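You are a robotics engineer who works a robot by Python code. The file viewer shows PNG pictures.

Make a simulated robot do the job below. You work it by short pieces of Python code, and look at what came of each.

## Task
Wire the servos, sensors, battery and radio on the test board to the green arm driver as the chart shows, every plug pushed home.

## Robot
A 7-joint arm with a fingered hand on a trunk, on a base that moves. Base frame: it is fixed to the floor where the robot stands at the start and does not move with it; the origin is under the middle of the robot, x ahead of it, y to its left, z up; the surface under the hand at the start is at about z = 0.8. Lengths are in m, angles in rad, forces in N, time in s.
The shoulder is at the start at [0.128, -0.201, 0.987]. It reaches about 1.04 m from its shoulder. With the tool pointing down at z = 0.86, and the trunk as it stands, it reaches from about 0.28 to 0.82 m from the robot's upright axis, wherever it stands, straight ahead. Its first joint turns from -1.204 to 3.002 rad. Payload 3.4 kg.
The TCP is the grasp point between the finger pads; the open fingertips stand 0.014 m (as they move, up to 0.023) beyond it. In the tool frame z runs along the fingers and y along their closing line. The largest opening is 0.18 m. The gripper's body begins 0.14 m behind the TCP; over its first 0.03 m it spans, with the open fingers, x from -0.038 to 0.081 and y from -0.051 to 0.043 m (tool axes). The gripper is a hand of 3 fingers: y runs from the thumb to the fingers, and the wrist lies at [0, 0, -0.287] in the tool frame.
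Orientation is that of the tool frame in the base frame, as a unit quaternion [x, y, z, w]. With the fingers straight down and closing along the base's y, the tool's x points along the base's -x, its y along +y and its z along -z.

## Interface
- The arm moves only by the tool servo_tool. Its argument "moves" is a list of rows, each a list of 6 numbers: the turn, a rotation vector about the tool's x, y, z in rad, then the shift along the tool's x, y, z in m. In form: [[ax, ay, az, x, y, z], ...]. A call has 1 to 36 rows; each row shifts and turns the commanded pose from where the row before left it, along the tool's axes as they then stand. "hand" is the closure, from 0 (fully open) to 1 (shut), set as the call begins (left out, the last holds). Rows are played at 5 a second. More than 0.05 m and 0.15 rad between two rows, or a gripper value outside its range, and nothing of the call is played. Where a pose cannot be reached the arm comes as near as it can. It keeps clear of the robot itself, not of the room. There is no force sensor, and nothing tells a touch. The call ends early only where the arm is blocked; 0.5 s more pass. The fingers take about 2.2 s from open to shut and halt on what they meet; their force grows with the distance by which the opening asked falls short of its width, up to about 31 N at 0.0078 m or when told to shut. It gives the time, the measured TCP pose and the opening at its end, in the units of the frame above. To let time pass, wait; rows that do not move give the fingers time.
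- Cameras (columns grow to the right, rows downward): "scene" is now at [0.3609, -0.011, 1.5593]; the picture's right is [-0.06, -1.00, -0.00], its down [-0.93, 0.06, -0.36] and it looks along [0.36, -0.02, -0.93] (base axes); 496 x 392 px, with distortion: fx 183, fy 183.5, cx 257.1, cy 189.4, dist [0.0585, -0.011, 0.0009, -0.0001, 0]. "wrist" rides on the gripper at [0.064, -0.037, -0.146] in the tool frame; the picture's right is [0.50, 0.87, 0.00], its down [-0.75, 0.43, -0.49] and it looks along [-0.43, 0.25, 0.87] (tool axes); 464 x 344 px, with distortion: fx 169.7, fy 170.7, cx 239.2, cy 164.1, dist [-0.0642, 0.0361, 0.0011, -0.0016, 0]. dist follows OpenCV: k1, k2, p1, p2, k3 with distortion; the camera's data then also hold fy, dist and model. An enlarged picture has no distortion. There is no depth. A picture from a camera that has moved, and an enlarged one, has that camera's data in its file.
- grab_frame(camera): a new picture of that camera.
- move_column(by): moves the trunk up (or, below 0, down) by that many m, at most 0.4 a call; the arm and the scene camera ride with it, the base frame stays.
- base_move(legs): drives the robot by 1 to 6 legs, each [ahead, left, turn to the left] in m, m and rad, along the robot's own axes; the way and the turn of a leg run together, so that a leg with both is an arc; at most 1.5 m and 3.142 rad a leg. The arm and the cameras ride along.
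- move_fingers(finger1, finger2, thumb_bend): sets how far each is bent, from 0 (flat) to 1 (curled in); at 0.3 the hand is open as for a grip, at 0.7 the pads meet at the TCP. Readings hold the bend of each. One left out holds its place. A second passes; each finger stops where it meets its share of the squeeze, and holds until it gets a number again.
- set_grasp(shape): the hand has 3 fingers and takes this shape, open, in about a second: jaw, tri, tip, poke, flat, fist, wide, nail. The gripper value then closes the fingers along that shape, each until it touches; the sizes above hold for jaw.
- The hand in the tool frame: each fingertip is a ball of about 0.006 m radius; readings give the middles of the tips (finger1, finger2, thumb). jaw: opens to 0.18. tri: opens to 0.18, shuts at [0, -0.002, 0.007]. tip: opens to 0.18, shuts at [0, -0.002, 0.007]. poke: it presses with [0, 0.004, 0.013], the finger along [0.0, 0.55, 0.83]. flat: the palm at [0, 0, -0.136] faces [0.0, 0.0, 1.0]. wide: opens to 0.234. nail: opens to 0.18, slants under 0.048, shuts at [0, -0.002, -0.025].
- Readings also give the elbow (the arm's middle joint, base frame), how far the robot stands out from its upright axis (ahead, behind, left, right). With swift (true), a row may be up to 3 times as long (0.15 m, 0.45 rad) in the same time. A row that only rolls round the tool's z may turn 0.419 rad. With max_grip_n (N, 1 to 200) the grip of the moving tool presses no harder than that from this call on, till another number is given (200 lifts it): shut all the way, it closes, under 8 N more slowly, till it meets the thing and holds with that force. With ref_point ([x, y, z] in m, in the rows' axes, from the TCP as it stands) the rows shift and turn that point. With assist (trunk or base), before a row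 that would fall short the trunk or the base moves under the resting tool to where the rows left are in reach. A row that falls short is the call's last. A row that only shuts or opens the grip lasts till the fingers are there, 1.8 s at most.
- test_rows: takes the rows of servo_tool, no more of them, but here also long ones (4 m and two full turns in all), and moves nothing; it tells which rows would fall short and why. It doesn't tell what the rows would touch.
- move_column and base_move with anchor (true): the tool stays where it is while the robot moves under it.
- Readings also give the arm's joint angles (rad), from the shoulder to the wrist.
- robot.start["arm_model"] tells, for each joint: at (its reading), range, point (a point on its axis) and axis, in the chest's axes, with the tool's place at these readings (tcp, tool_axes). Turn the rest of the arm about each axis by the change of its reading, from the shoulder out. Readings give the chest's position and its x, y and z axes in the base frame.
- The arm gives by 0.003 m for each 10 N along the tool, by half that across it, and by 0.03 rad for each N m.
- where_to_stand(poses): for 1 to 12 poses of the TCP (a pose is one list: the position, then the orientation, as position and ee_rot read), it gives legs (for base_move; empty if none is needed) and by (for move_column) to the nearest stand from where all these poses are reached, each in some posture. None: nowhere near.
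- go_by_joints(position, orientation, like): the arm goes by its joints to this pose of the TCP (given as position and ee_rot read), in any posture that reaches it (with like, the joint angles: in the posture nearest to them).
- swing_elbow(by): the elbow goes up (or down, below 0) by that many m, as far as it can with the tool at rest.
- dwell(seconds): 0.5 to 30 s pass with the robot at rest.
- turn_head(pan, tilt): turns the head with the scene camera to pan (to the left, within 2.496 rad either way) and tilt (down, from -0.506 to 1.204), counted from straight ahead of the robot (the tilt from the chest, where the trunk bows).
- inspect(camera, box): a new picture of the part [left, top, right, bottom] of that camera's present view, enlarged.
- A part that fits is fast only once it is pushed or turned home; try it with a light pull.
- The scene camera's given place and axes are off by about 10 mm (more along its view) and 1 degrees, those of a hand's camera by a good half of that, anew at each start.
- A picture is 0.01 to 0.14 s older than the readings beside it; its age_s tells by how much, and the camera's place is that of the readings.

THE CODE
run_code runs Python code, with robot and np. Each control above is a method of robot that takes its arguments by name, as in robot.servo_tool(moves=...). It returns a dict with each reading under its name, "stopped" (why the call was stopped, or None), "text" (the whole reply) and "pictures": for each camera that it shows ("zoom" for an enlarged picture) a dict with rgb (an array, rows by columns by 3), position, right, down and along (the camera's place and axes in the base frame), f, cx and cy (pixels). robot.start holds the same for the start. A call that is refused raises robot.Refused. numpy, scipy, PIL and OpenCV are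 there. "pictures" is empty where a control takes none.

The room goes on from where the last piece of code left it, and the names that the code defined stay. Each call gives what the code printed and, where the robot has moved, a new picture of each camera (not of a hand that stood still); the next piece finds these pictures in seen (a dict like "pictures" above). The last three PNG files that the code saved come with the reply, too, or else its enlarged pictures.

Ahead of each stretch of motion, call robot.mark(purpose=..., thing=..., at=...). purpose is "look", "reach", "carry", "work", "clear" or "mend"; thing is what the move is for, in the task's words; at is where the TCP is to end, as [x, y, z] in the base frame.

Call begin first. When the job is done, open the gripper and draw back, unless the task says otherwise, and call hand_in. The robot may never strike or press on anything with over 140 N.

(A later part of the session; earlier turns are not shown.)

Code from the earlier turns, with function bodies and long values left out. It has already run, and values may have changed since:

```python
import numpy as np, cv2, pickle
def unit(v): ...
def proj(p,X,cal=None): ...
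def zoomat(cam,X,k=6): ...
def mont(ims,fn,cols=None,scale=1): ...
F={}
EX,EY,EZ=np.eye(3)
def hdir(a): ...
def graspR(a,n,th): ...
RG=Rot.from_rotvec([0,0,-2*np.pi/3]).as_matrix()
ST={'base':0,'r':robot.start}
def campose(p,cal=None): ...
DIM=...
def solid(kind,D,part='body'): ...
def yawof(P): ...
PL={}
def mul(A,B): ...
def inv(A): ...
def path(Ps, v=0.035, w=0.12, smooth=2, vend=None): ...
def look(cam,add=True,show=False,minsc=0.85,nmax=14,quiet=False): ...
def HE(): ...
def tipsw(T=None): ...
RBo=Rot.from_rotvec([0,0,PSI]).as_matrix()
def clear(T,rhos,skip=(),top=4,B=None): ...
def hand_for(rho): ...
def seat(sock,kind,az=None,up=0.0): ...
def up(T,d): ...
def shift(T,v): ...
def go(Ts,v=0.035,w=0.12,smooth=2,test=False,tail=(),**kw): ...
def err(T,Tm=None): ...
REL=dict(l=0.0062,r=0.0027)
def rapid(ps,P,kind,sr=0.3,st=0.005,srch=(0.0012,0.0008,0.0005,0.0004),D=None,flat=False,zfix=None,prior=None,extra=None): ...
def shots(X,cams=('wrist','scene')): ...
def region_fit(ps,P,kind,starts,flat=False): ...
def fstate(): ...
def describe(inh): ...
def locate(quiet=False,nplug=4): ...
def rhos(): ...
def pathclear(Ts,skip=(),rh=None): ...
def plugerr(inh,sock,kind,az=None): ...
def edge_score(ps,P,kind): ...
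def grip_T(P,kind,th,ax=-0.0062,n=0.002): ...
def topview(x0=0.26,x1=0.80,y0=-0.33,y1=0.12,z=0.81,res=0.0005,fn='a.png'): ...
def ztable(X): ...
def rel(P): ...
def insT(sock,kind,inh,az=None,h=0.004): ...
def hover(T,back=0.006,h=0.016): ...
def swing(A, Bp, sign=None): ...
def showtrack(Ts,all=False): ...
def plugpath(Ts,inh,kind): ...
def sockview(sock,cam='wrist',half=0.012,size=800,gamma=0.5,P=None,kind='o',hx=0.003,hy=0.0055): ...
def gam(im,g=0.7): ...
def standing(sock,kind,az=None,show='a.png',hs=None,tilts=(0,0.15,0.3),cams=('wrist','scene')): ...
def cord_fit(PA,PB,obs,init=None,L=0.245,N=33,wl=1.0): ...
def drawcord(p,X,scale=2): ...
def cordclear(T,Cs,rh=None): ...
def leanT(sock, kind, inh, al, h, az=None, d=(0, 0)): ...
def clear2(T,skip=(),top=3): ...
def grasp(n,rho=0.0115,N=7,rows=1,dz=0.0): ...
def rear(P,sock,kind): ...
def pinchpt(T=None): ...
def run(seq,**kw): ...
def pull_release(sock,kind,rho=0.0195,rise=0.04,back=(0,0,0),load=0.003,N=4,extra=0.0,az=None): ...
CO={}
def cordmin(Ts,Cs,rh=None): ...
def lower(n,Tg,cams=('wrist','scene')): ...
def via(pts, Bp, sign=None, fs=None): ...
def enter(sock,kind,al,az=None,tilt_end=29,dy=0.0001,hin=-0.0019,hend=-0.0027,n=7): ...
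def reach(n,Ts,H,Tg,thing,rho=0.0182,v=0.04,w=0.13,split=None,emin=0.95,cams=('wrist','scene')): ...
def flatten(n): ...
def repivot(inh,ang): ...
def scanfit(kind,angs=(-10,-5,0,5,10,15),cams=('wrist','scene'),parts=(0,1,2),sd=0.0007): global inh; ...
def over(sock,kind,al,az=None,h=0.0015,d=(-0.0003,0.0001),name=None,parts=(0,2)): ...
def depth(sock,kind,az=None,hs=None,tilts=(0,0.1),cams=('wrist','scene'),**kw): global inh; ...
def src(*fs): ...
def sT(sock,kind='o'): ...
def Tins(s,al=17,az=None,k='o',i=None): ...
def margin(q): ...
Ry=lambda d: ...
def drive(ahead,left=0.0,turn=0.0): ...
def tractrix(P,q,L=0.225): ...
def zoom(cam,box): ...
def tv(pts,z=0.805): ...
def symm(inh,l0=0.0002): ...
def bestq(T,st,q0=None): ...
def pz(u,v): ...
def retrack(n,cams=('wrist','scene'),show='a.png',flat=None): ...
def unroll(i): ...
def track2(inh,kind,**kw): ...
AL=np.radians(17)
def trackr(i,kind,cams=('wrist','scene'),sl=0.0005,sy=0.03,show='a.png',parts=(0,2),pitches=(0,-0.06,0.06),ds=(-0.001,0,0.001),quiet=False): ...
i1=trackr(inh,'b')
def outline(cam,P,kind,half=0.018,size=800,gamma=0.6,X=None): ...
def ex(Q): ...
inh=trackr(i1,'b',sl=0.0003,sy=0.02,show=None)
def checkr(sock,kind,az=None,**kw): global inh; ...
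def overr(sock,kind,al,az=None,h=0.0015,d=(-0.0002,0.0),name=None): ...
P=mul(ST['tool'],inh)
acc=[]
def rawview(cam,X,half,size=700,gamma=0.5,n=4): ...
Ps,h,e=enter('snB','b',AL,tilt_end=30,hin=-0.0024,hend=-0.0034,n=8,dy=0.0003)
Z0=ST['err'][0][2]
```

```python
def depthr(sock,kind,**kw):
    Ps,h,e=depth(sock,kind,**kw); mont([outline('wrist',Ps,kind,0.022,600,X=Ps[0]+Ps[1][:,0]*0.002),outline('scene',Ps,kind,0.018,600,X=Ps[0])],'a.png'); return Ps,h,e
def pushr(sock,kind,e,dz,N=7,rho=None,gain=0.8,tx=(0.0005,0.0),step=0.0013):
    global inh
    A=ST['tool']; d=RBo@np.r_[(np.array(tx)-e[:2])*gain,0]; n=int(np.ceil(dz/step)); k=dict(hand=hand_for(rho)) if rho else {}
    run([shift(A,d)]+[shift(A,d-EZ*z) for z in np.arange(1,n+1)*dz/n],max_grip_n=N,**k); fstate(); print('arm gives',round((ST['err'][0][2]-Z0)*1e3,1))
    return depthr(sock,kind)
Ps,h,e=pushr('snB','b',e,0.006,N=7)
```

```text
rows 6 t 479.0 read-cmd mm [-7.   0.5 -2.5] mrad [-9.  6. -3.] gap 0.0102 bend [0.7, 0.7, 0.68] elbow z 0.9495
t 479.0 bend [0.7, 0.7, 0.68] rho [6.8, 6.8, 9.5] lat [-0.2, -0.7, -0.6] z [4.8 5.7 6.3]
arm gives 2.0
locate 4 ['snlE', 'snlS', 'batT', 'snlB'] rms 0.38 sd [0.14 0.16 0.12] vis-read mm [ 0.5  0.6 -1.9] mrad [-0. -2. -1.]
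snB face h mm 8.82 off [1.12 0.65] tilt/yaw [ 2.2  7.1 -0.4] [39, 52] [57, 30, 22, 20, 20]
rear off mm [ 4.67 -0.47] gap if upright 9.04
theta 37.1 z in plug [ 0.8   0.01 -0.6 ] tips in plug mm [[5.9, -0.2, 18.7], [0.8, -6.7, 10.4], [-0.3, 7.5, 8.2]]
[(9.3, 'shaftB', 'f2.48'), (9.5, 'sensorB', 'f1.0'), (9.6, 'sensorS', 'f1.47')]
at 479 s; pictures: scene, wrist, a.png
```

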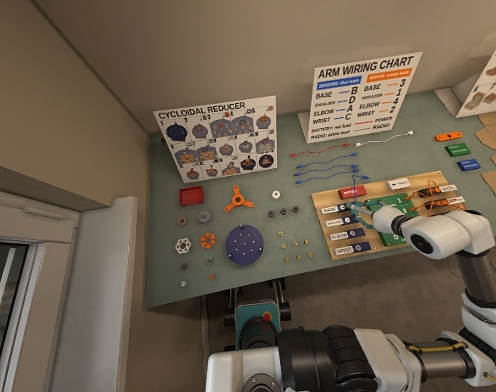

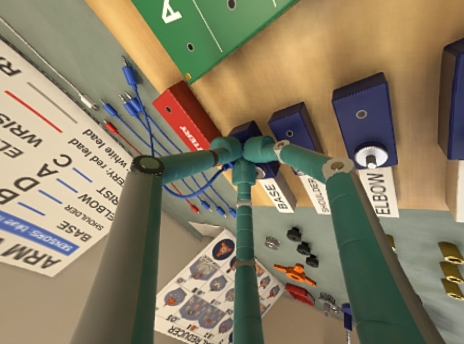

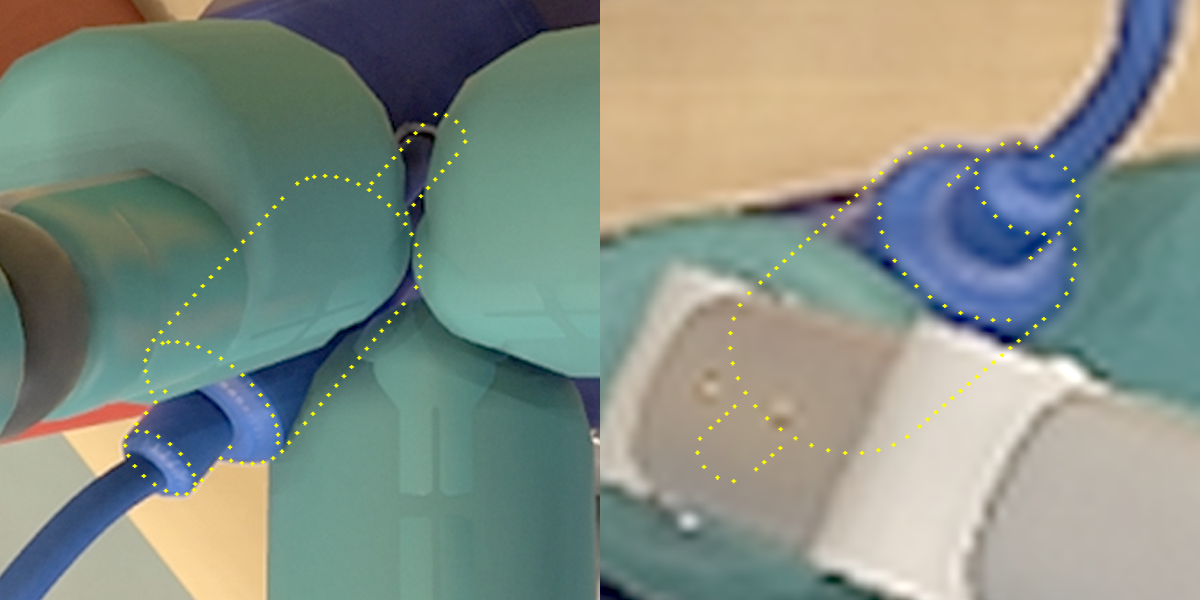

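```python
def tripod_T(sock,kind,hface,tilt=15,az=None,ax=-0.004,d=(0,0)):
    S=seat(sock,kind,az,hface); R=graspR(S[1][:,0],S[1][:,2],np.radians(tilt))@RG; X=S[0]+S[1][:,0]*ax+RBo@np.r_[d,0]
    return X-R[:,2]*0.007,R
T3=tripod_T('snB','b',h,15); print(clear(T3,[0.0165]*3),clear(up(T3,-0.009),[0.011]*3)); print(go([T3],v=0.006,w=0.08,test=True))
A=ST['tool']; seq=[A,A]+path([A,T3],0.006,0.08,1)
robot.mark(purpose='work',thing='push plug into BASE sensor jack',at=[float(x) for x in up(T3,-h)[0]])
run(seq,hand=hand_for(0.0165),max_grip_n=7); fstate(); locate(); look('scene',add=False,quiet=True); err(T3)
Ps,h=standing('snB','b',None,show=None,hs=(0.007,0.009),tilts=(0,0.12)); e=rear(Ps,'snB','b'); rel(Ps)
mont([outline('wrist',Ps,'b',0.022,600,X=Ps[0]+Ps[1][:,0]*0.002),outline('scene',Ps,'b',0.018,600,X=Ps[0])],'a.png')
```

```text
[(7.0, 'shaftB', 'f2.47'), (12.8, 'sensorB', 'f1.0'), (14.8, 'knobB', 'f2.0'), (17.3, 'sensorS', 'f1.47')] [(5.1, 'shaftB', 'f2.49'), (5.2, 'sensorB', 'f1.0'), (9.7, 'knobB', 'f2.47'), (12.9, 'sensorS', 'f1.47')]
every row is in reach
rows 7 t 481.5 read-cmd mm [-6.   0.6 -4.9] mrad [-3.  4. -6.] gap 0.022 bend [0.65, 0.65, 0.65] elbow z 1.0151
t 481.5 bend [0.65, 0.65, 0.65] rho [17.7, 17.4, 17.8] lat [0.4, -1.0, 0.5] z [7.5 6.6 7.8]
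locate 4 ['snlS', 'snlE', 'snlB', 'b2R'] rms 0.41 sd [0.17 0.2  0.1 ] vis-read mm [ 0.   1.2 -0. ] mrad [-1. -1.  0.]
tool-aim mm [ 0.52  0.64 -0.49] mrad [ 6. -2. -4.]
snB face h mm 9.3 off [0.44 0.  ] tilt/yaw [1.  5.7 8.7] [83, 96] [128, 124, 89, 75, 69]
rear off mm [ 3.36 -0.29] gap if upright 9.39
tips in plug mm [[3.9, -4.0, 18.0], [-6.0, -15.5, -7.6], [-5.2, 15.6, -3.8]]
at 481 s; pictures: scene, wrist, a.png
```

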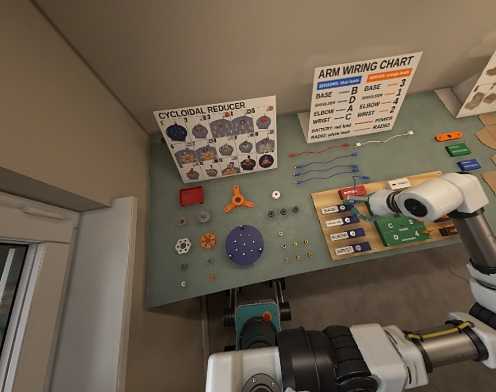

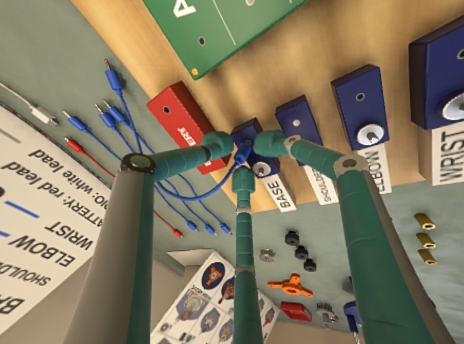

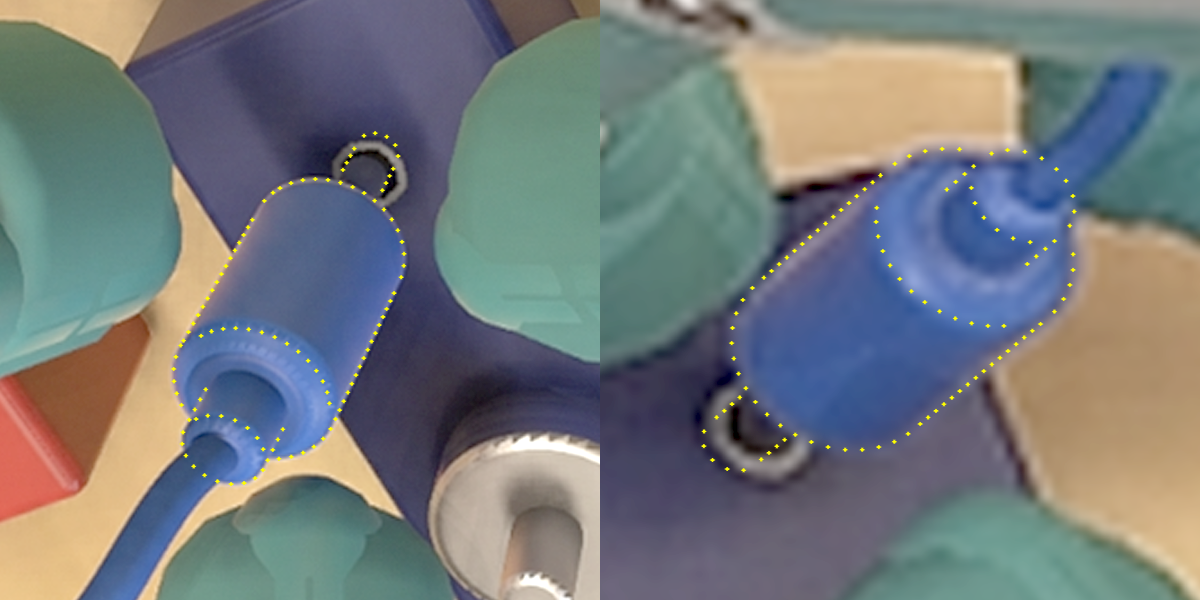

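```python
inh=unroll(mul(inv(ST['tool']),Ps)); Z0=ST['err'][0][2]
run([up(T3,0.0005)],hand=hand_for(0.0085),max_grip_n=12); fstate()
Ps,h,e=pushr('snB','b',np.array([0.0005,0,0]),0.007,N=12)
```

```text
rows 1 t 482.2 read-cmd mm [-6.2  1.1 -4.1] mrad [-6.  4. -0.] gap 0.0086 bend [0.68, 0.67, 0.69] elbow z 1.0162
t 482.2 bend [0.68, 0.67, 0.69] rho [11.1, 10.8, 10.1] lat [0.6, -0.8, 0.2] z [6.2 7.  8.2]
rows 7 t 484.2 read-cmd mm [-6.3  0.8 -3.1] mrad [-7.  6. -0.] gap 0.0122 bend [0.69, 0.68, 0.68] elbow z 1.0152
t 484.2 bend [0.69, 0.68, 0.68] rho [7.7, 11.5, 8.6] lat [0.3, -0.1, 0.1] z [5.6 6.  7. ]
arm gives 1.8
locate 4 ['snlS', 'snlE', 'snlB', 'b2R'] rms 0.47 sd [0.16 0.19 0.1 ] vis-read mm [-0.3  0.3 -0.5] mrad [ 2. -3.  0.]
snB face h mm 5.65 off [0.46 0.57] tilt/yaw [-0.7 -0.2 -3.2] [48, 34] [49, 49, 46, 35, 33]
rear off mm [0.37 0.89] gap if upright 5.66
theta 14.8 z in plug [ 0.97 -0.01 -0.26] tips in plug mm [[-1.4, 1.1, 8.9], [-4.5, -8.6, -4.1], [-3.0, 8.9, -3.0]]
[(6.8, 'shaftB', 'f2.48'), (11.2, 'sensorB', 'f1.0'), (13.0, 'sensorB', 'th.0')]
at 484 s; pictures: scene, wrist, a.png
```

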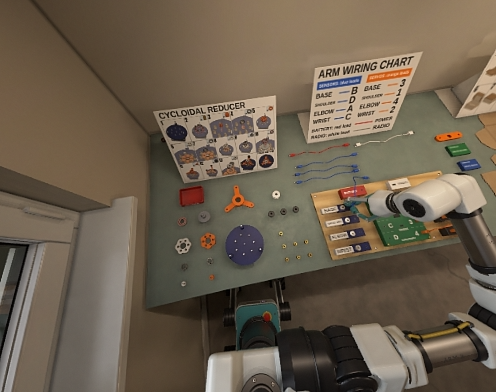

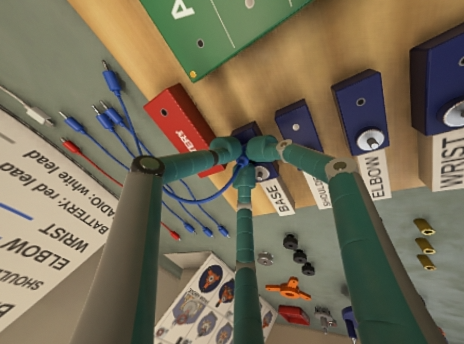

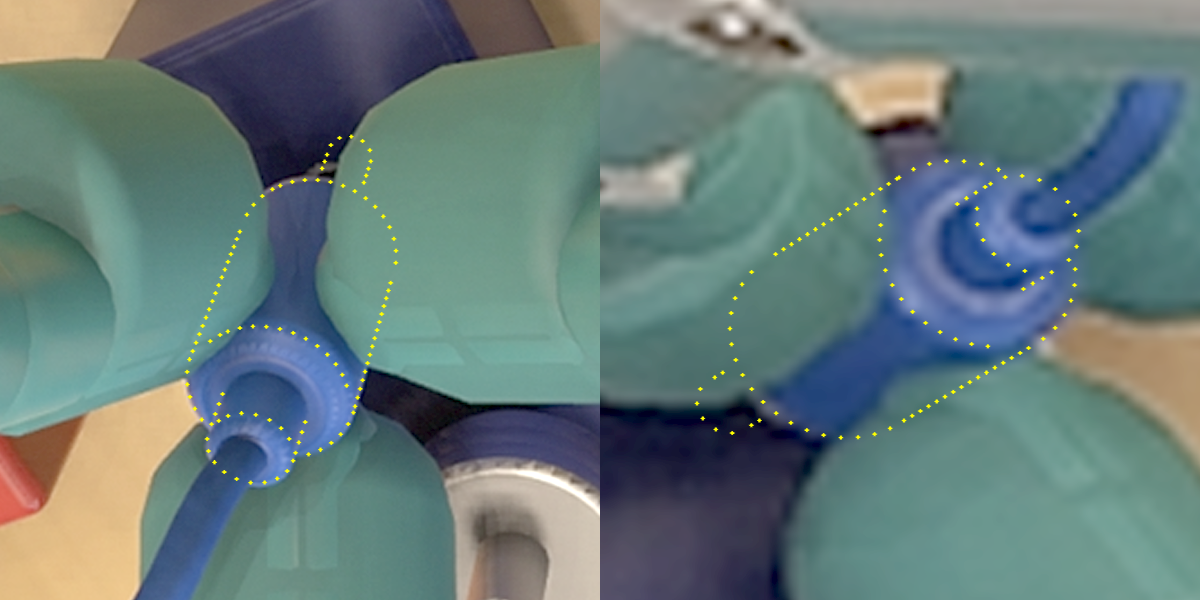

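```python
Ps,h,e=pushr('snB','b',e,0.0085,N=16,rho=0.0068)
```

```text
rows 8 t 486.2 read-cmd mm [-7.6  1.1 -0.6] mrad [-5.  2. -0.] gap 0.0128 bend [0.7, 0.68, 0.68] elbow z 1.0124
t 486.2 bend [0.7, 0.68, 0.68] rho [6.9, 12.1, 8.6] lat [1.0, 0.5, 0.1] z [5.2 6.  7. ]
arm gives 4.3
locate 4 ['snlS', 'snlE', 'snlB', 'b2R'] rms 0.33 sd [0.16 0.18 0.1 ] vis-read mm [ 0.3  0.4 -0.8] mrad [-0.  0.  1.]
snB face h mm 0.52 off [ 0.44 -0.5 ] tilt/yaw [-2.8  1.2 -2.1] [42, 36] [43, 42, 41, 41, 38]
rear off mm [0.9  0.51] gap if upright 0.52
theta 16.5 z in plug [ 0.96 -0.05 -0.28] tips in plug mm [[-0.6, -0.1, 9.1], [-4.0, -9.2, -4.0], [-1.6, 8.4, -2.1]]
[(3.8, 'shaftB', 'f2.49'), (5.5, 'sensorB', 'f1.0'), (6.7, 'sensorB', 'th.0')]
at 486 s; pictures: scene, wrist, a.png
```

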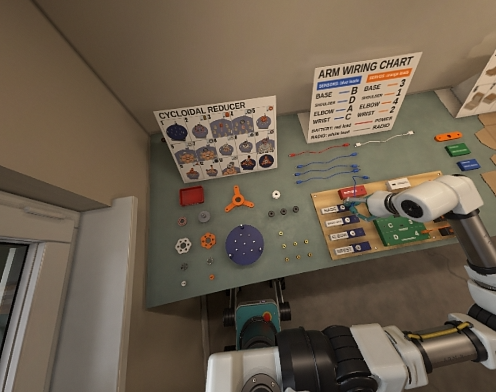

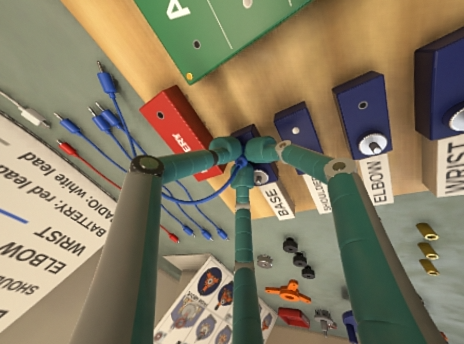

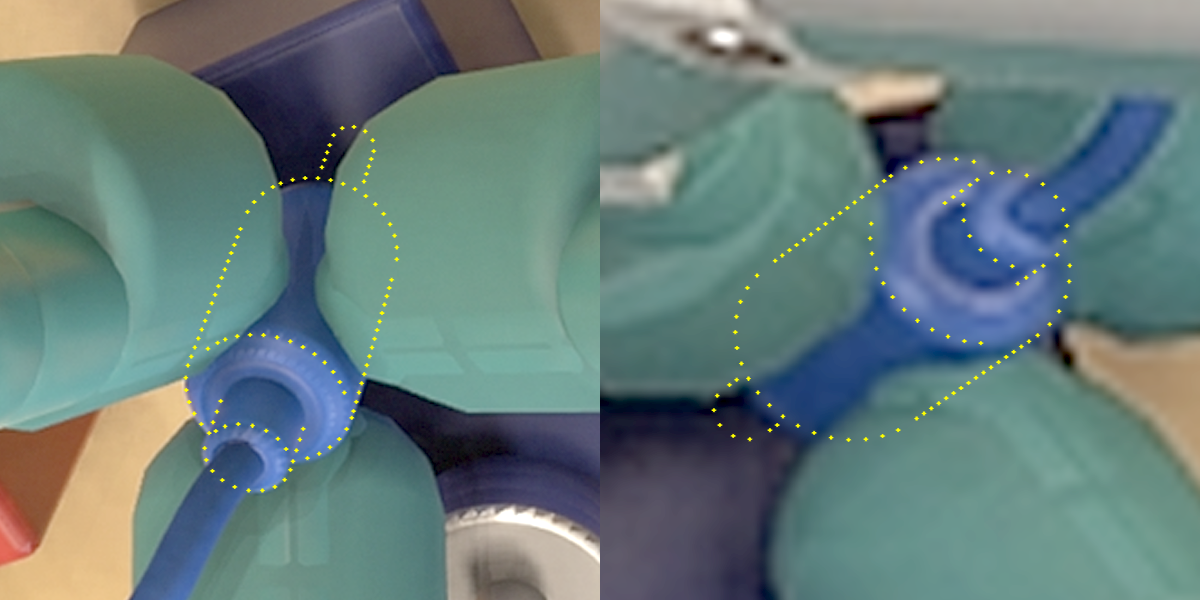

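```python
Ps,h=pull_release('snB','b',rho=0.0142,rise=0.048,back=RBo@[-0.014,0,0],load=0.0042,extra=0.0016)
mont([outline('wrist',Ps,'b',0.018,600),outline('scene',Ps,'b',0.018,600)],'a.png'); im=topview(0.36,0.72,-0.08,0.38,0.805,0.0005,'c.png')
```

```text
rows 1 t 486.6 read-cmd mm [-7.9  0.7 -0.7] mrad [-5.  2. -0.] gap 0.0124 bend [0.7, 0.68, 0.68] elbow z 1.0122
rows 4 t 488.2 read-cmd mm [-5.9  0.3 -5.1] mrad [-4.  4. -2.] gap 0.0101 bend [0.68, 0.68, 0.68] elbow z 1.0144
t 488.2 bend [0.68, 0.68, 0.68] rho [11.0, 11.6, 9.6] lat [0.9, -1.6, -0.1] z [7.7 6.9 7.3]
rows 7 t 491.5 read-cmd mm [-6.8  0.9 -2.3] mrad [-3.  2. -2.] gap 0.0185 bend [0.66, 0.66, 0.66] elbow z 1.028
locate 7 [] rms 0.48 sd [0.21 0.53 0.12] vis-read mm [ 0.2  0.6 -1.9] mrad [-1.  0.  2.]
snB seated: face h mm -1.04 off [-0.01 -0.13] tilt/yaw [0.2 0.9 0.3] [57] scores [(37, np.float64(-1.0)), (37, np.float64(-0.8)), (24, np.float64(-3.2))]
snB seated: face h mm -1.01 off [ 0.12 -0.04] tilt/yaw [0.5 0.5 0.3] [56, 26] scores [(55, np.float64(-1.0)), (55, np.float64(-1.0)), (36, np.float64(-1.2))]
at 492 s; pictures: scene, wrist, a.png, c.png
```

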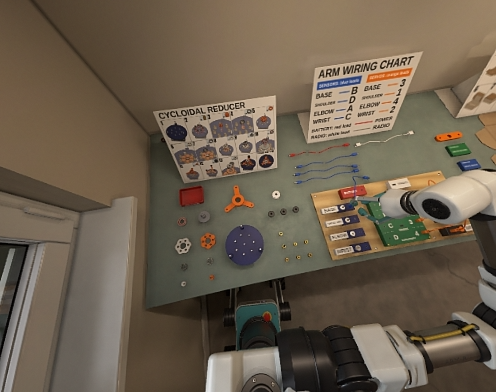

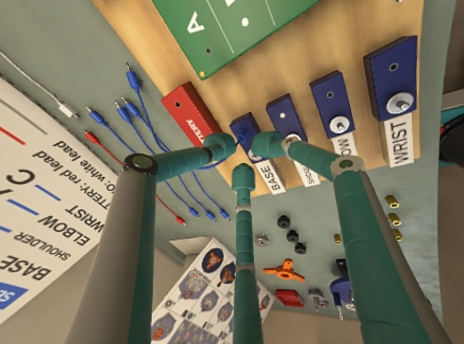

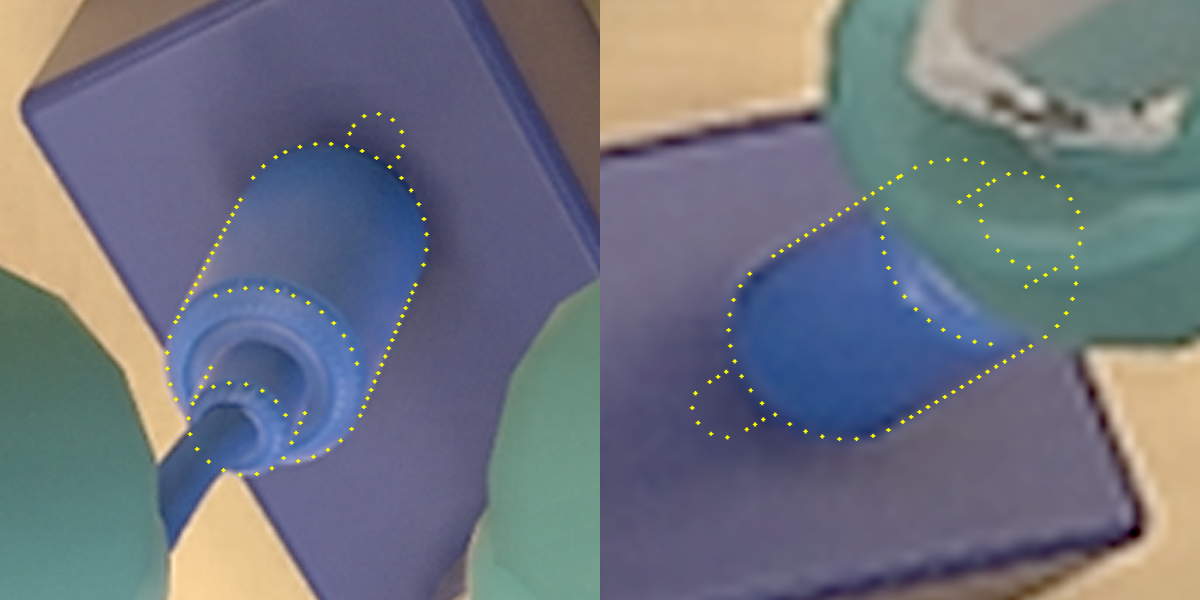

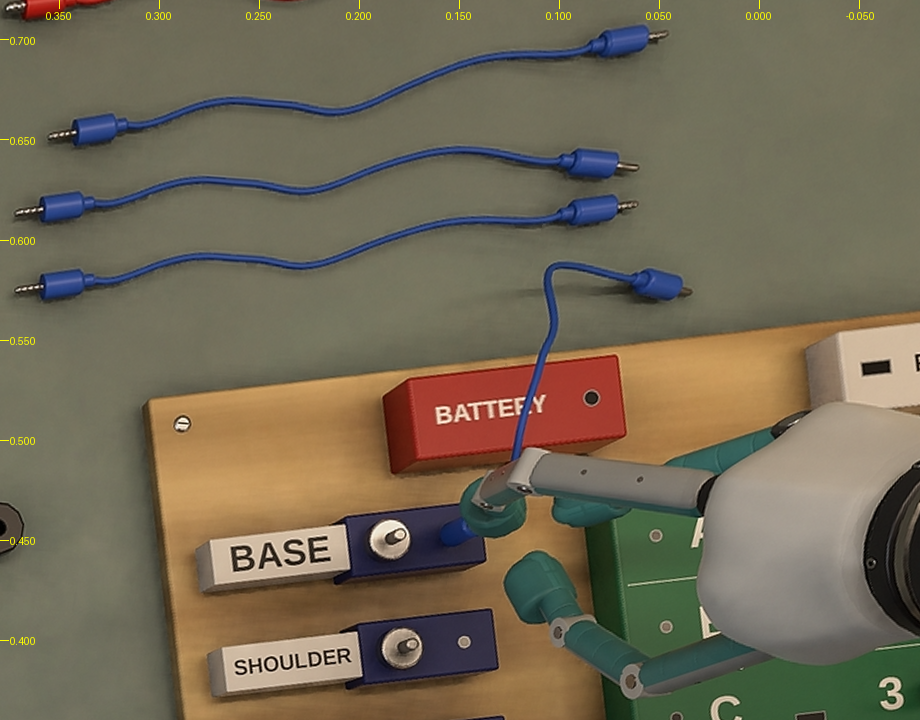

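```python
def pitchP(x,y,yaw,pit,k='b'):
    D=DIM[k]; a=hdir(yaw)*np.cos(pit)-EZ*np.sin(pit); l=np.cross(EZ,hdir(yaw)); R=np.stack([a,l,np.cross(a,l)],1)
    V=np.r_[solid(k,D),solid(k,D,'tip')]@R.T; return np.array([x,y,ztable([x,y])-V[:,2].min()]),R
def loosefit(n,x,y,yaw,cams=('wrist','scene'),pits=(0,0.15,0.3),dy=(0,)):
    k=n[0]; D=DIM[k]; ST['parts']=(0,1,2); S0=pitchP(x,y,yaw,0.1,k); ps=shots(S0[0],cams); out=[]; V=np.r_[solid(k,D),solid(k,D,'tip')*[1-0.0006/0.023,1,1]]
    for p in ps: p.pop('occ',None)
    ex=lambda Q:np.full(16,((V@Q[1].T+Q[0])[:,2].min()-ztable(Q[0]))/0.0003/4)
    for pt in pits:
      for d in dy:
        S=pitchP(x,y,yaw+d,pt,k); S=region_fit(ps,S,k,[S],flat=True)[0][1]
        Pc,info,E=rapid(ps,S,k,sr=0.2,st=0.003,srch=(0.002,0.0012,0.0008,0.0005,0.0004),extra=ex); out.append((edge_score(ps,Pc,k),Pc,info,E))
    out.sort(key=lambda a:-a[0]); sc,Pc,info,E=out[0]; l=unit(np.cross(EZ,Pc[1][:,0])); Pc=(Pc[0],np.stack([Pc[1][:,0],l,np.cross(Pc[1][:,0],l)],1)); PL[n]=Pc
    print(n,Pc[0],'yaw',round(yawof(Pc),3),'pitch',round(np.degrees(np.arcsin(Pc[1][2,0])),1),info['n'],[round(o[0]) for o in out])
    mont([outline(c,Pc,k,0.028,600) for c in cams],'a.png'); return Pc
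P=loosefit('b1R',0.577,0.052,-1.75)
z=zoom('wrist',[90,40,260,210]); mont([cv2.resize(gam(z['rgb']),None,fx=2,fy=2)],'b.png')
```

```text
b1R [0.5765 0.0541 0.8086] yaw -1.602 pitch -20.2 [172, 162] [259, 259, 167]
at 492 s; pictures: a.png, b.png
```

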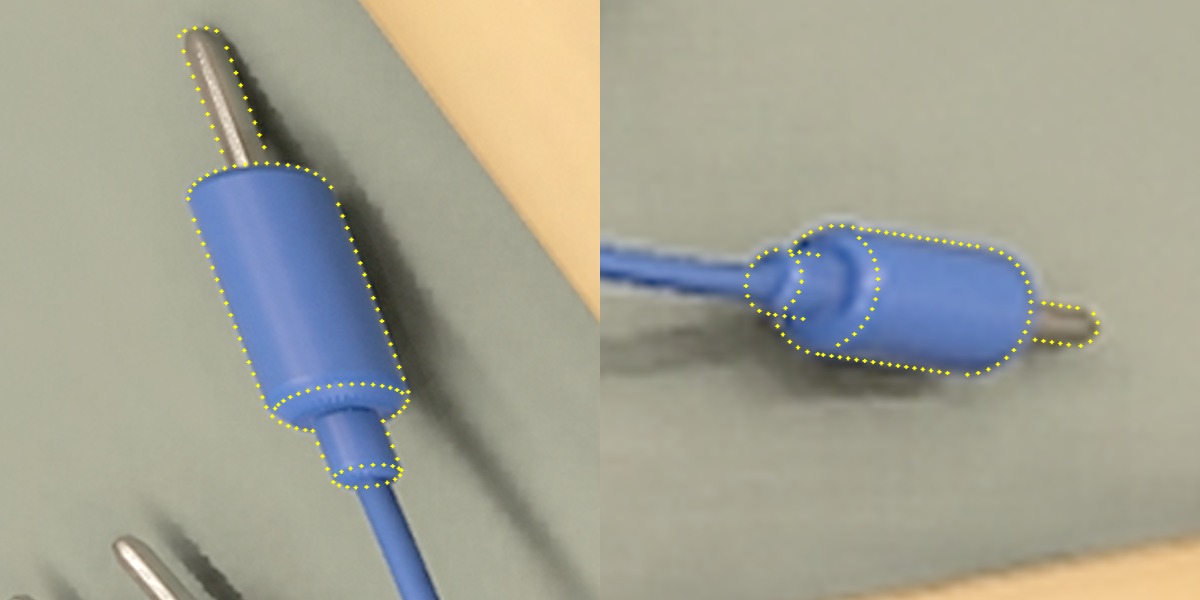

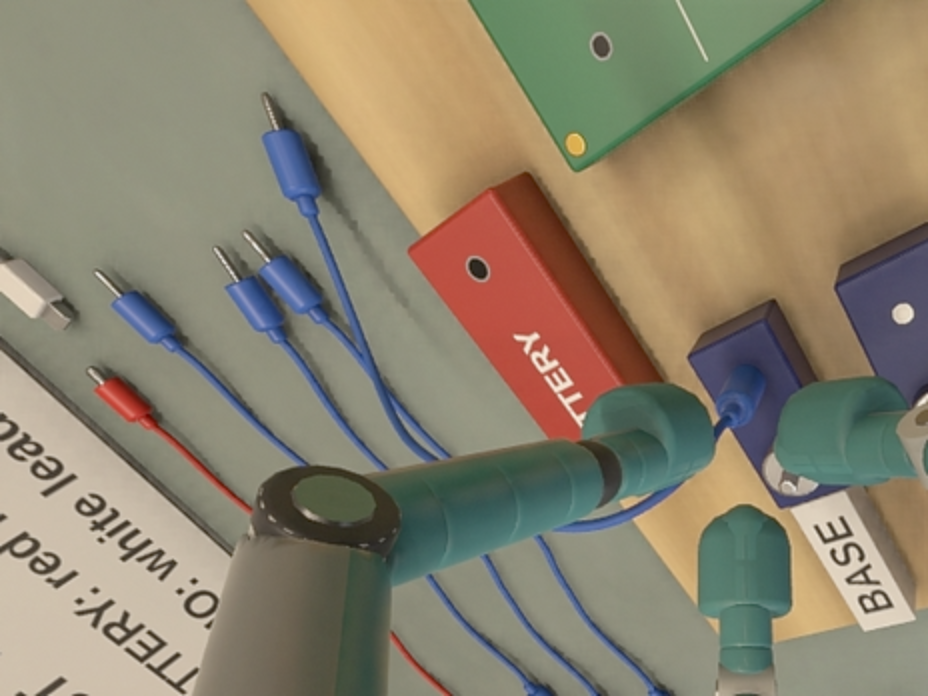

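```python
def zp(z,pts,s=2): return (z,[(u/s,v/s) for u,v in pts])
CO['b1']=cord_fit(seat('snB','b'),PL['b1R'],[tv([(0.583,0.075),(0.589,0.098),(0.57,0.104),(0.545,0.106),(0.52,0.116),(0.495,0.122)]),zp(z,[(335,280),(360,345),(385,400),(420,452),(590,527),(650,508),(680,485)])],init=[[0.47,0.165,0.885],[0.52,0.155,0.875],[0.568,0.135,0.848],[0.578,0.095,0.825]])
print(CO['b1'][::4].round(3)); mont([drawcord(z,CO['b1'],2)],'b.png'); CO.pop('o3',None)
for th,n_ in ((30,-0.004),(36,-0.0035),(42,-0.003)):
    Tg=grip_T(PL['b1R'],'b',np.radians(th),ax=-0.0062,n=n_); print(th,clear(Tg,[0.0165]*3),cordclear(Tg,[CO['b1']],[0.0165]*3))
```

```text
[[0.446 0.169 0.858]
 [0.457 0.172 0.884]
 [0.484 0.171 0.895]
 [0.51  0.16  0.89 ]
 [0.534 0.148 0.877]
 [0.555 0.137 0.859]
 [0.57  0.12  0.841]
 [0.576 0.096 0.826]
 [0.577 0.069 0.814]]
30 [(-3.5, 'b2R', 'th.50'), (-2.8, 'board', 'f2.49'), (-0.9, 'battery', 'f2.23'), (0.1, 'table', 'f2.0')] (np.float64(-7.9), 'f2.37', np.float64(16.5))
36 [(-2.0, 'board', 'f2.48'), (-1.6, 'b2R', 'th.49'), (0.7, 'table', 'f2.0'), (1.6, 'battery', 'f2.20')] (np.float64(2.8), 'f2.36', np.float64(16.5))
42 [(-1.3, 'board', 'f2.47'), (-0.1, 'b2R', 'th.49'), (1.3, 'table', 'f2.0'), (2.4, 'b1R', 'f1.0')] (np.float64(10.1), 'th.2', np.float64(31.75))
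at 492 s; pictures: b.png
```

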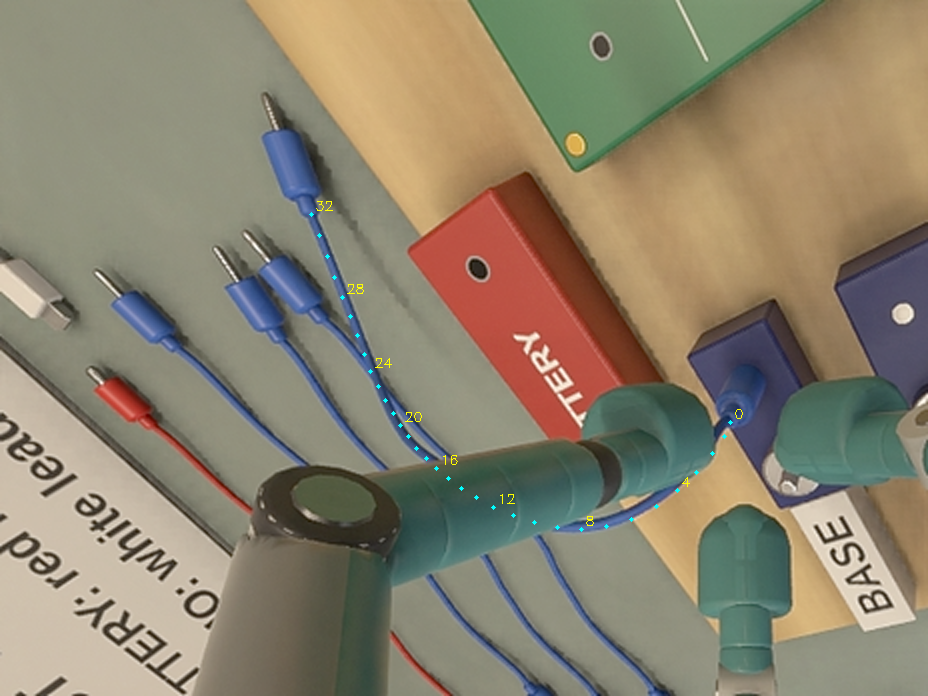

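```python
RO=0.016
for th,n_ in ((44,-0.002),(47,-0.002),(50,-0.0015)):
    Tg=grip_T(PL['b1R'],'b',np.radians(th),ax=-0.0055,n=n_); print(th,clear(Tg,[RO]*3),cordclear(Tg,[CO['b1']],[RO]*3))
TH=np.radians(47); Tg=grip_T(PL['b1R'],'b',TH,ax=-0.0055,n=-0.002); H=hover(Tg,0.001,0.013)
A=ST['tool']; f,an,ro=swing(A,H); print(np.degrees([an,ro]))
Ts=[(A[0]+[0.0,-0.035,0.02],f(0.1)),(np.array([0.49,0.07,0.91]),f(0.5)),(np.array([0.56,0.048,0.88]),f(0.9)),(H[0]+[0,-0.003,0.025],f(0.99)),H]
print(pathclear(Ts,rh=[RO]*3),cordmin(Ts,list(CO.values()),[RO]*3)); t_=go(Ts,v=0.035,w=0.13,test=True); print(t_); showtrack(Ts,True)
```

```text
44 [(-0.6, 'board', 'f2.47'), (1.3, 'b2R', 'th.49'), (2.1, 'b1R', 'th.0'), (2.2, 'table', 'f2.0')] (np.float64(9.9), 'th.2', np.float64(31.75))
47 [(-0.4, 'board', 'f2.47'), (1.7, 'b1R', 'f1.0'), (1.9, 'b2R', 'th.48'), (2.3, 'table', 'f2.0')] (np.float64(9.9), 'th.2', np.float64(31.75))
50 [(0.1, 'board', 'f2.47'), (1.5, 'b1R', 'f1.0'), (2.7, 'b2R', 'th.48'), (2.8, 'table', 'f2.0')] (np.float64(10.0), 'th.1', np.float64(31.75))
[ 28.8876 -84.4081]
(((2.8, 'b1R', 'f2.0'), 27), 28) (10.0, 'th.0', 23)
every row is in reach
[-0.27  1.65  1.18  1.81 -1.46  1.86  1.11] 0.0 elbow [ 0.084 -0.007  1.03 ] wrist [0.363 0.135 1.201]
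[-0.19  1.87  0.87  1.55 -1.53  1.77  0.39] 0.0 elbow [0.128 0.014 1.094] wrist [0.454 0.123 1.19 ]
[-0.3   2.19  0.63  1.31 -1.44  1.59 -0.23] 0.0 elbow [0.207 0.072 1.159] wrist [0.555 0.148 1.149]
[-0.38  2.26  0.61  1.27 -1.42  1.55 -0.34] 0.0 elbow [0.233 0.089 1.16 ] wrist [0.579 0.165 1.121]
[-0.4   2.26  0.58  1.3  -1.42  1.5  -0.32] 0.0 elbow [0.237 0.089 1.155] wrist [0.58  0.169 1.096]
max ik err mm 0.0
at 492 s; pictures: scene, wrist
```

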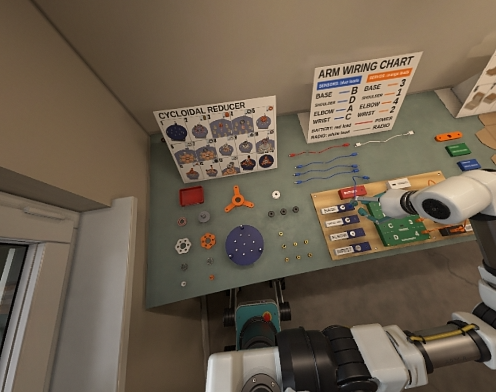

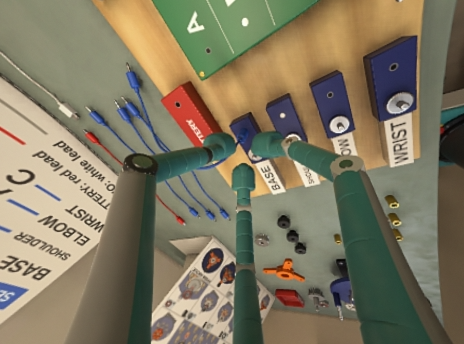

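```python
TH=np.radians(46); Tg=grip_T(PL['b1R'],'b',TH,ax=-0.0055,n=-0.0015); H=hover(Tg,0.001,0.012)
A=ST['tool']; f,an,ro=swing(A,H)
Ts=[(A[0]+[0.0,-0.035,0.02],f(0.1)),(np.array([0.49,0.07,0.91]),f(0.5)),(np.array([0.56,0.048,0.88]),f(0.9)),(H[0]+[0,-0.003,0.025],f(0.99)),H]
reach('b1R',Ts,H,Tg,'blue BASE lead, second plug',rho=RO,v=0.035); print(clear2(ST['tool']))
```

```text
rows 15 t 495.1 read-cmd mm [-7.1 -1.5 -5. ] mrad [-5.  4. -5.] gap 0.0224 bend [0.65, 0.65, 0.65] elbow z 1.0929
locate 7 [] rms 0.3 sd [0.16 0.22 0.23] vis-read mm [ 0.2  0.3 -0.3] mrad [ 2. -0.  1.]
tool-aim mm [-0.32 -2.7  -1.12] mrad [ 0.  7. -6.]
t 495.1 bend [0.65, 0.65, 0.65] rho [17.6, 17.7, 17.5] lat [-0.2, 0.7, 0.6] z [6.8 6.4 7. ]
b1R moved [-0.3  0.1 -0.2] yaw -1.635 pitch -20.4 roll 0.0 [139, 35] 132
tips in plug mm [[9.5, 0.7, 26.5], [-9.8, -15.2, 8.1], [-9.2, 15.3, 8.1]]
[(3.3, 'b1R', 'th.0'), (4.1, 'b1R', 'f2.0'), (8.0, 'board', 'f2.47')]
at 495 s; pictures: scene, wrist, a.png
```

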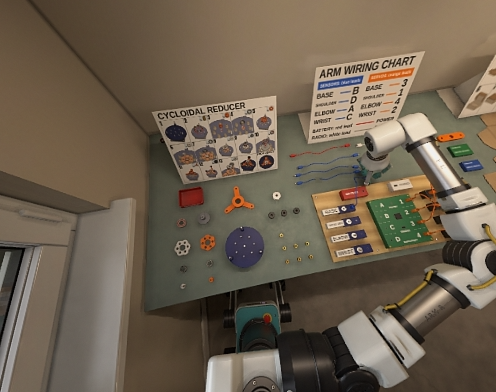

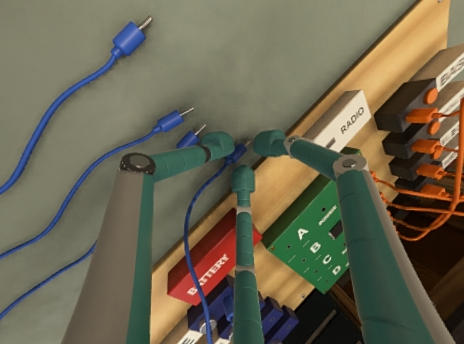

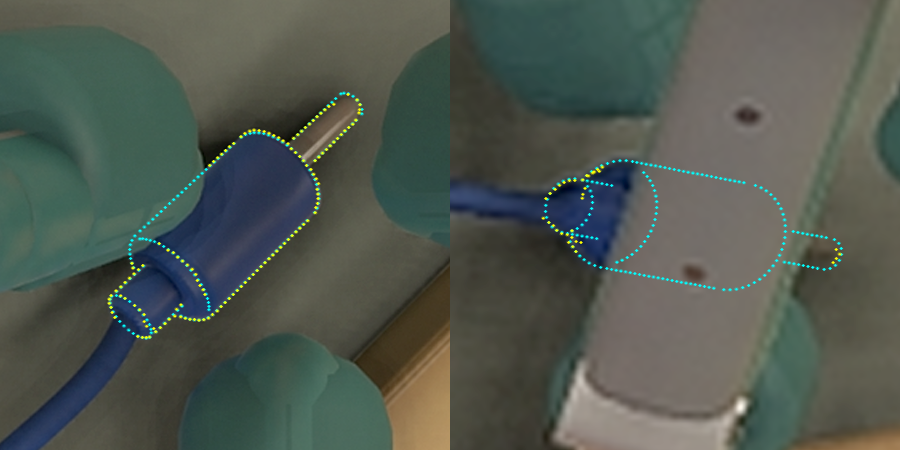

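```python
def taker(n,Tg,thing,to,rho=0.0095,nmax=1.6,d=(0,0,0)):
    global inh
    k=n[0]; q=lower(n,Tg)
    if q[1:,2].mean()<nmax and -9<q[1:,0].min() and abs(q[1,1]+q[2,1])<3.2:
        inh=grasp(n,rho=rho,dz=-0.0005); dd=np.linalg.norm(tipsw()[1]-tipsw()[2])*1e3-DIM[k]['W']*1e3
        if 5.5<dd<10.8:
            robot.mark(purpose='carry',thing=thing,at=[float(x) for x in insT(to,k,inh)[0]]); go([shift(up(ST['tool'],0.03),d)],v=0.009,w=0.06); fstate()
            locate(); look('scene',add=False,quiet=True); inh=trackr(inh,k,sl=0.0003,sy=0.03,pitches=(0,-0.06,0.06,0.12,-0.12)); tp=tipsw(); print('pinch',round(np.linalg.norm(tp[1]-tp[2])*1e3,1),end=' '); describe(inh); return True
    print('NOT TAKEN'); return False
Tg=grip_T(PL['b1R'],'b',TH,ax=-0.005,n=-0.0022); print(clear(Tg,rhos()))
ok=taker('b1R',Tg,'blue BASE lead, second plug','dB')
```

```text
[(-1.6, 'board', 'f2.47'), (0.3, 'b2R', 'th.49'), (1.4, 'table', 'f2.0'), (3.1, 'b1R', 'f1.0')]
rows 4 t 496.4 read-cmd mm [-6.8 -2.5 -4.4] mrad [-6.  3. -0.] gap 0.0218 bend [0.65, 0.66, 0.65] elbow z 1.0875
locate 8 [] rms 0.6 sd [0.09 0.18 0.16] vis-read mm [-0.1  1.4 -0.9] mrad [ 2.  2. -0.]
tool-aim mm [ 0.05  0.11 -0.09] mrad [-1.  0.  3.]
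t 496.4 bend [0.65, 0.66, 0.65] rho [17.6, 15.6, 17.5] lat [-0.2, 0.4, 0.6] z [6.8 7.  7. ]
b1R moved [0.8 0.1 2.1] yaw -1.635 pitch -20.0 roll 0.0 [125, 18] 118
tips in plug mm [[13.1, -0.5, 12.7], [-5.3, -14.1, -5.2], [-5.4, 14.7, -5.3]]
tips over table [17.9  7.4  7.4]
rows 1 t 497.3 read-cmd mm [-7.1 -2.8 -4.1] mrad [-8.  4. -0.] gap 0.0154 bend [0.68, 0.68, 0.66] elbow z 1.0886
t 497.3 bend [0.68, 0.68, 0.66] rho [11.4, 11.2, 12.6] lat [-0.3, -1.0, 0.6] z [6.3 5.8 5.6]
locate 7 [] rms 0.61 sd [0.1  0.19 0.16] vis-read mm [-0.1  1.4 -1. ] mrad [3. 0. 1.]
pinch dist 21.5 tips h [15.6  9.6  9.4]
inh [81, 3] scores [(63, np.float64(-1.2)), (63, np.float64(-1.2)), (62, np.float64(-0.7)), (62, np.float64(-0.6)), (62, np.float64(-0.7)), (61, np.float64(-0.8))] moved mm [-0.8  0.4  0.8] deg [-3.4  3.8  0.3]
theta 42.5 z in plug [ 0.74 -0.   -0.68] tips in plug mm [[8.9, -1.1, 8.5], [-2.3, -11.7, -3.1], [-3.2, 9.8, -3.7]]
lowest mm 2.5
rows 6 t 498.9 read-cmd mm [-6.3  0.6 -3.3] mrad [-4.  3.  3.] gap 0.0146 bend [0.69, 0.69, 0.66] elbow z 1.0973
t 498.9 bend [0.69, 0.69, 0.66] rho [10.2, 9.6, 12.6] lat [0.3, -0.4, 0.6] z [6.5 6.5 5.6]
locate 7 [] rms 0.61 sd [0.16 0.25 0.29] vis-read mm [-0.  -0.2 -1.3] mrad [-0.  2. -1.]
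fits [(56, [0.8, 1.0, -3.4]), (54, [1.0, 1.0, -3.3]), (49, [0.7, 1.1, -3.5]), (48, [0.8, 1.2, -3.5]), (48, [0.8, 1.3, -3.6])] [70, 0]
pinch 19.7 theta 37.0 z in plug [ 0.8  -0.03 -0.6 ] tips in plug mm [[6.9, -1.8, 9.5], [-2.3, -9.6, -2.3], [-3.0, 10.1, -2.8]]
at 499 s; pictures: scene, wrist, a.png
```

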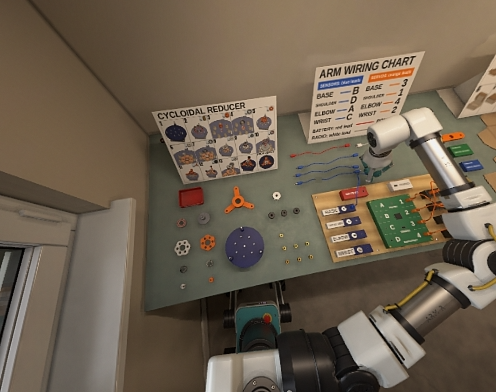

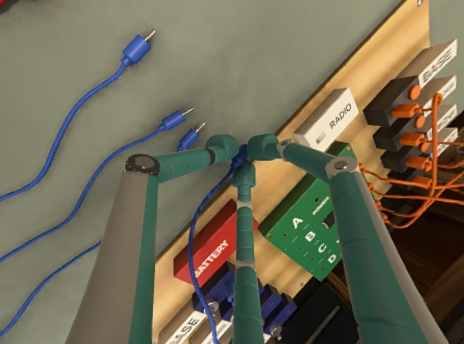

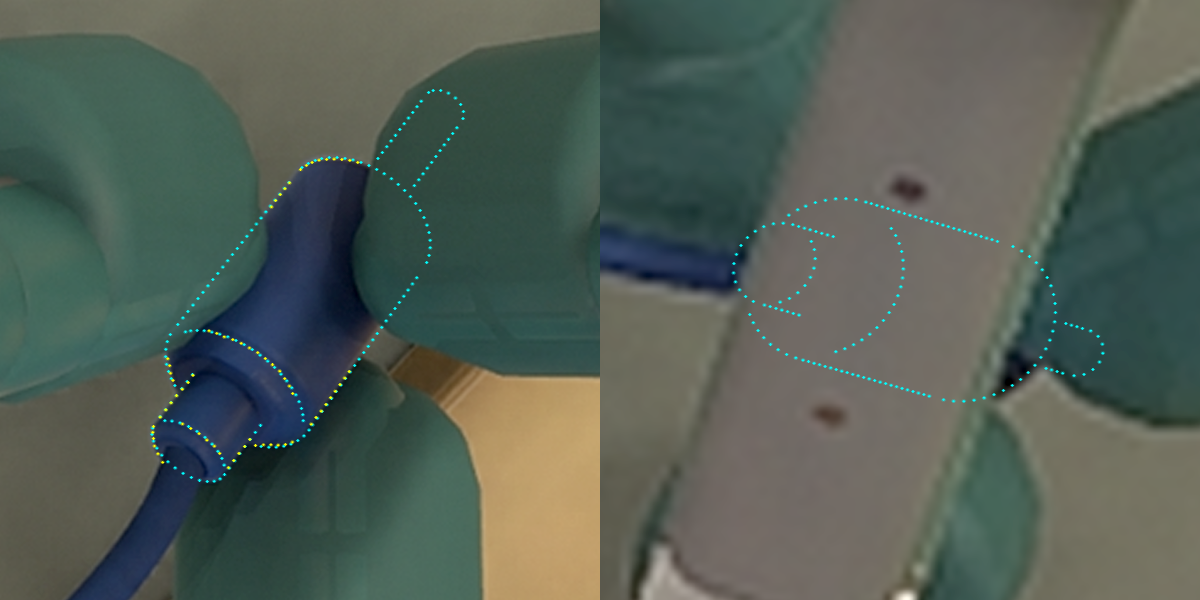

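```python
CO.pop('b1',None); AL=np.radians(11); Bp=leanT('dB','b',inh,AL,0.006)
Ts=via([(0.535,0.04,0.882),(0.455,0.045,0.895),(0.412,0.064,0.882)],Bp,fs=[0.25,0.8,1.0])
print(pathclear(Ts),cordmin(Ts,list(CO.values())),plugpath(Ts,inh,'b')); t_=go(Ts,v=0.028,w=0.12,test=True); print(t_)
if t_.startswith('every') and pathclear(Ts)[0][0][0]>4:
    go(Ts,v=0.028,w=0.12); fstate(); e=checkr('dB','b'); im=topview(0.30,0.62,-0.08,0.28,0.835,0.0005,'c.png')
```

```text
swing, roll [39. 86.]
(((17.6, 'driver', 'f1.0'), 26), 27) (64.7, 'f1.50', 9) (0.0057, 'driver', 14, 15)
every row is in reach
rows 17 t 502.9 read-cmd mm [-6.7  0.5 -2.8] mrad [-2.  4. -4.] gap 0.0123 bend [0.69, 0.69, 0.67] elbow z 0.9238
t 502.9 bend [0.69, 0.69, 0.67] rho [9.6, 10.3, 13.0] lat [-1.7, 0.1, 0.6] z [7. 7. 7.]
locate 9 [] rms 0.47 sd [0.09 0.09 0.1 ] vis-read mm [-0.2  0.9 -1.4] mrad [ 2. -2.  1.]
fits [(42, [1.8, 0.4, -1.6]), (42, [1.8, 0.4, -1.6]), (41, [1.4, 0.1, -1.5]), (41, [1.8, 0.4, -1.6]), (40, [1.3, 0.0, -1.4])] [60, 0]
pinch 20.5 theta 36.0 z in plug [ 0.81 -0.02 -0.59] tips in plug mm [[5.6, 0.3, 10.2], [-3.5, -10.1, -1.8], [-3.3, 10.3, -2.4]]
rear off mm [6.83 0.86] gap if upright 18.29
dB tip off mm [1.16 1.2 ] tip h 4.95 face h 17.96 tilt/yaw deg [ 0.5  9.8 -0.5]
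at 503 s; pictures: scene, wrist, a.png, c.png
```

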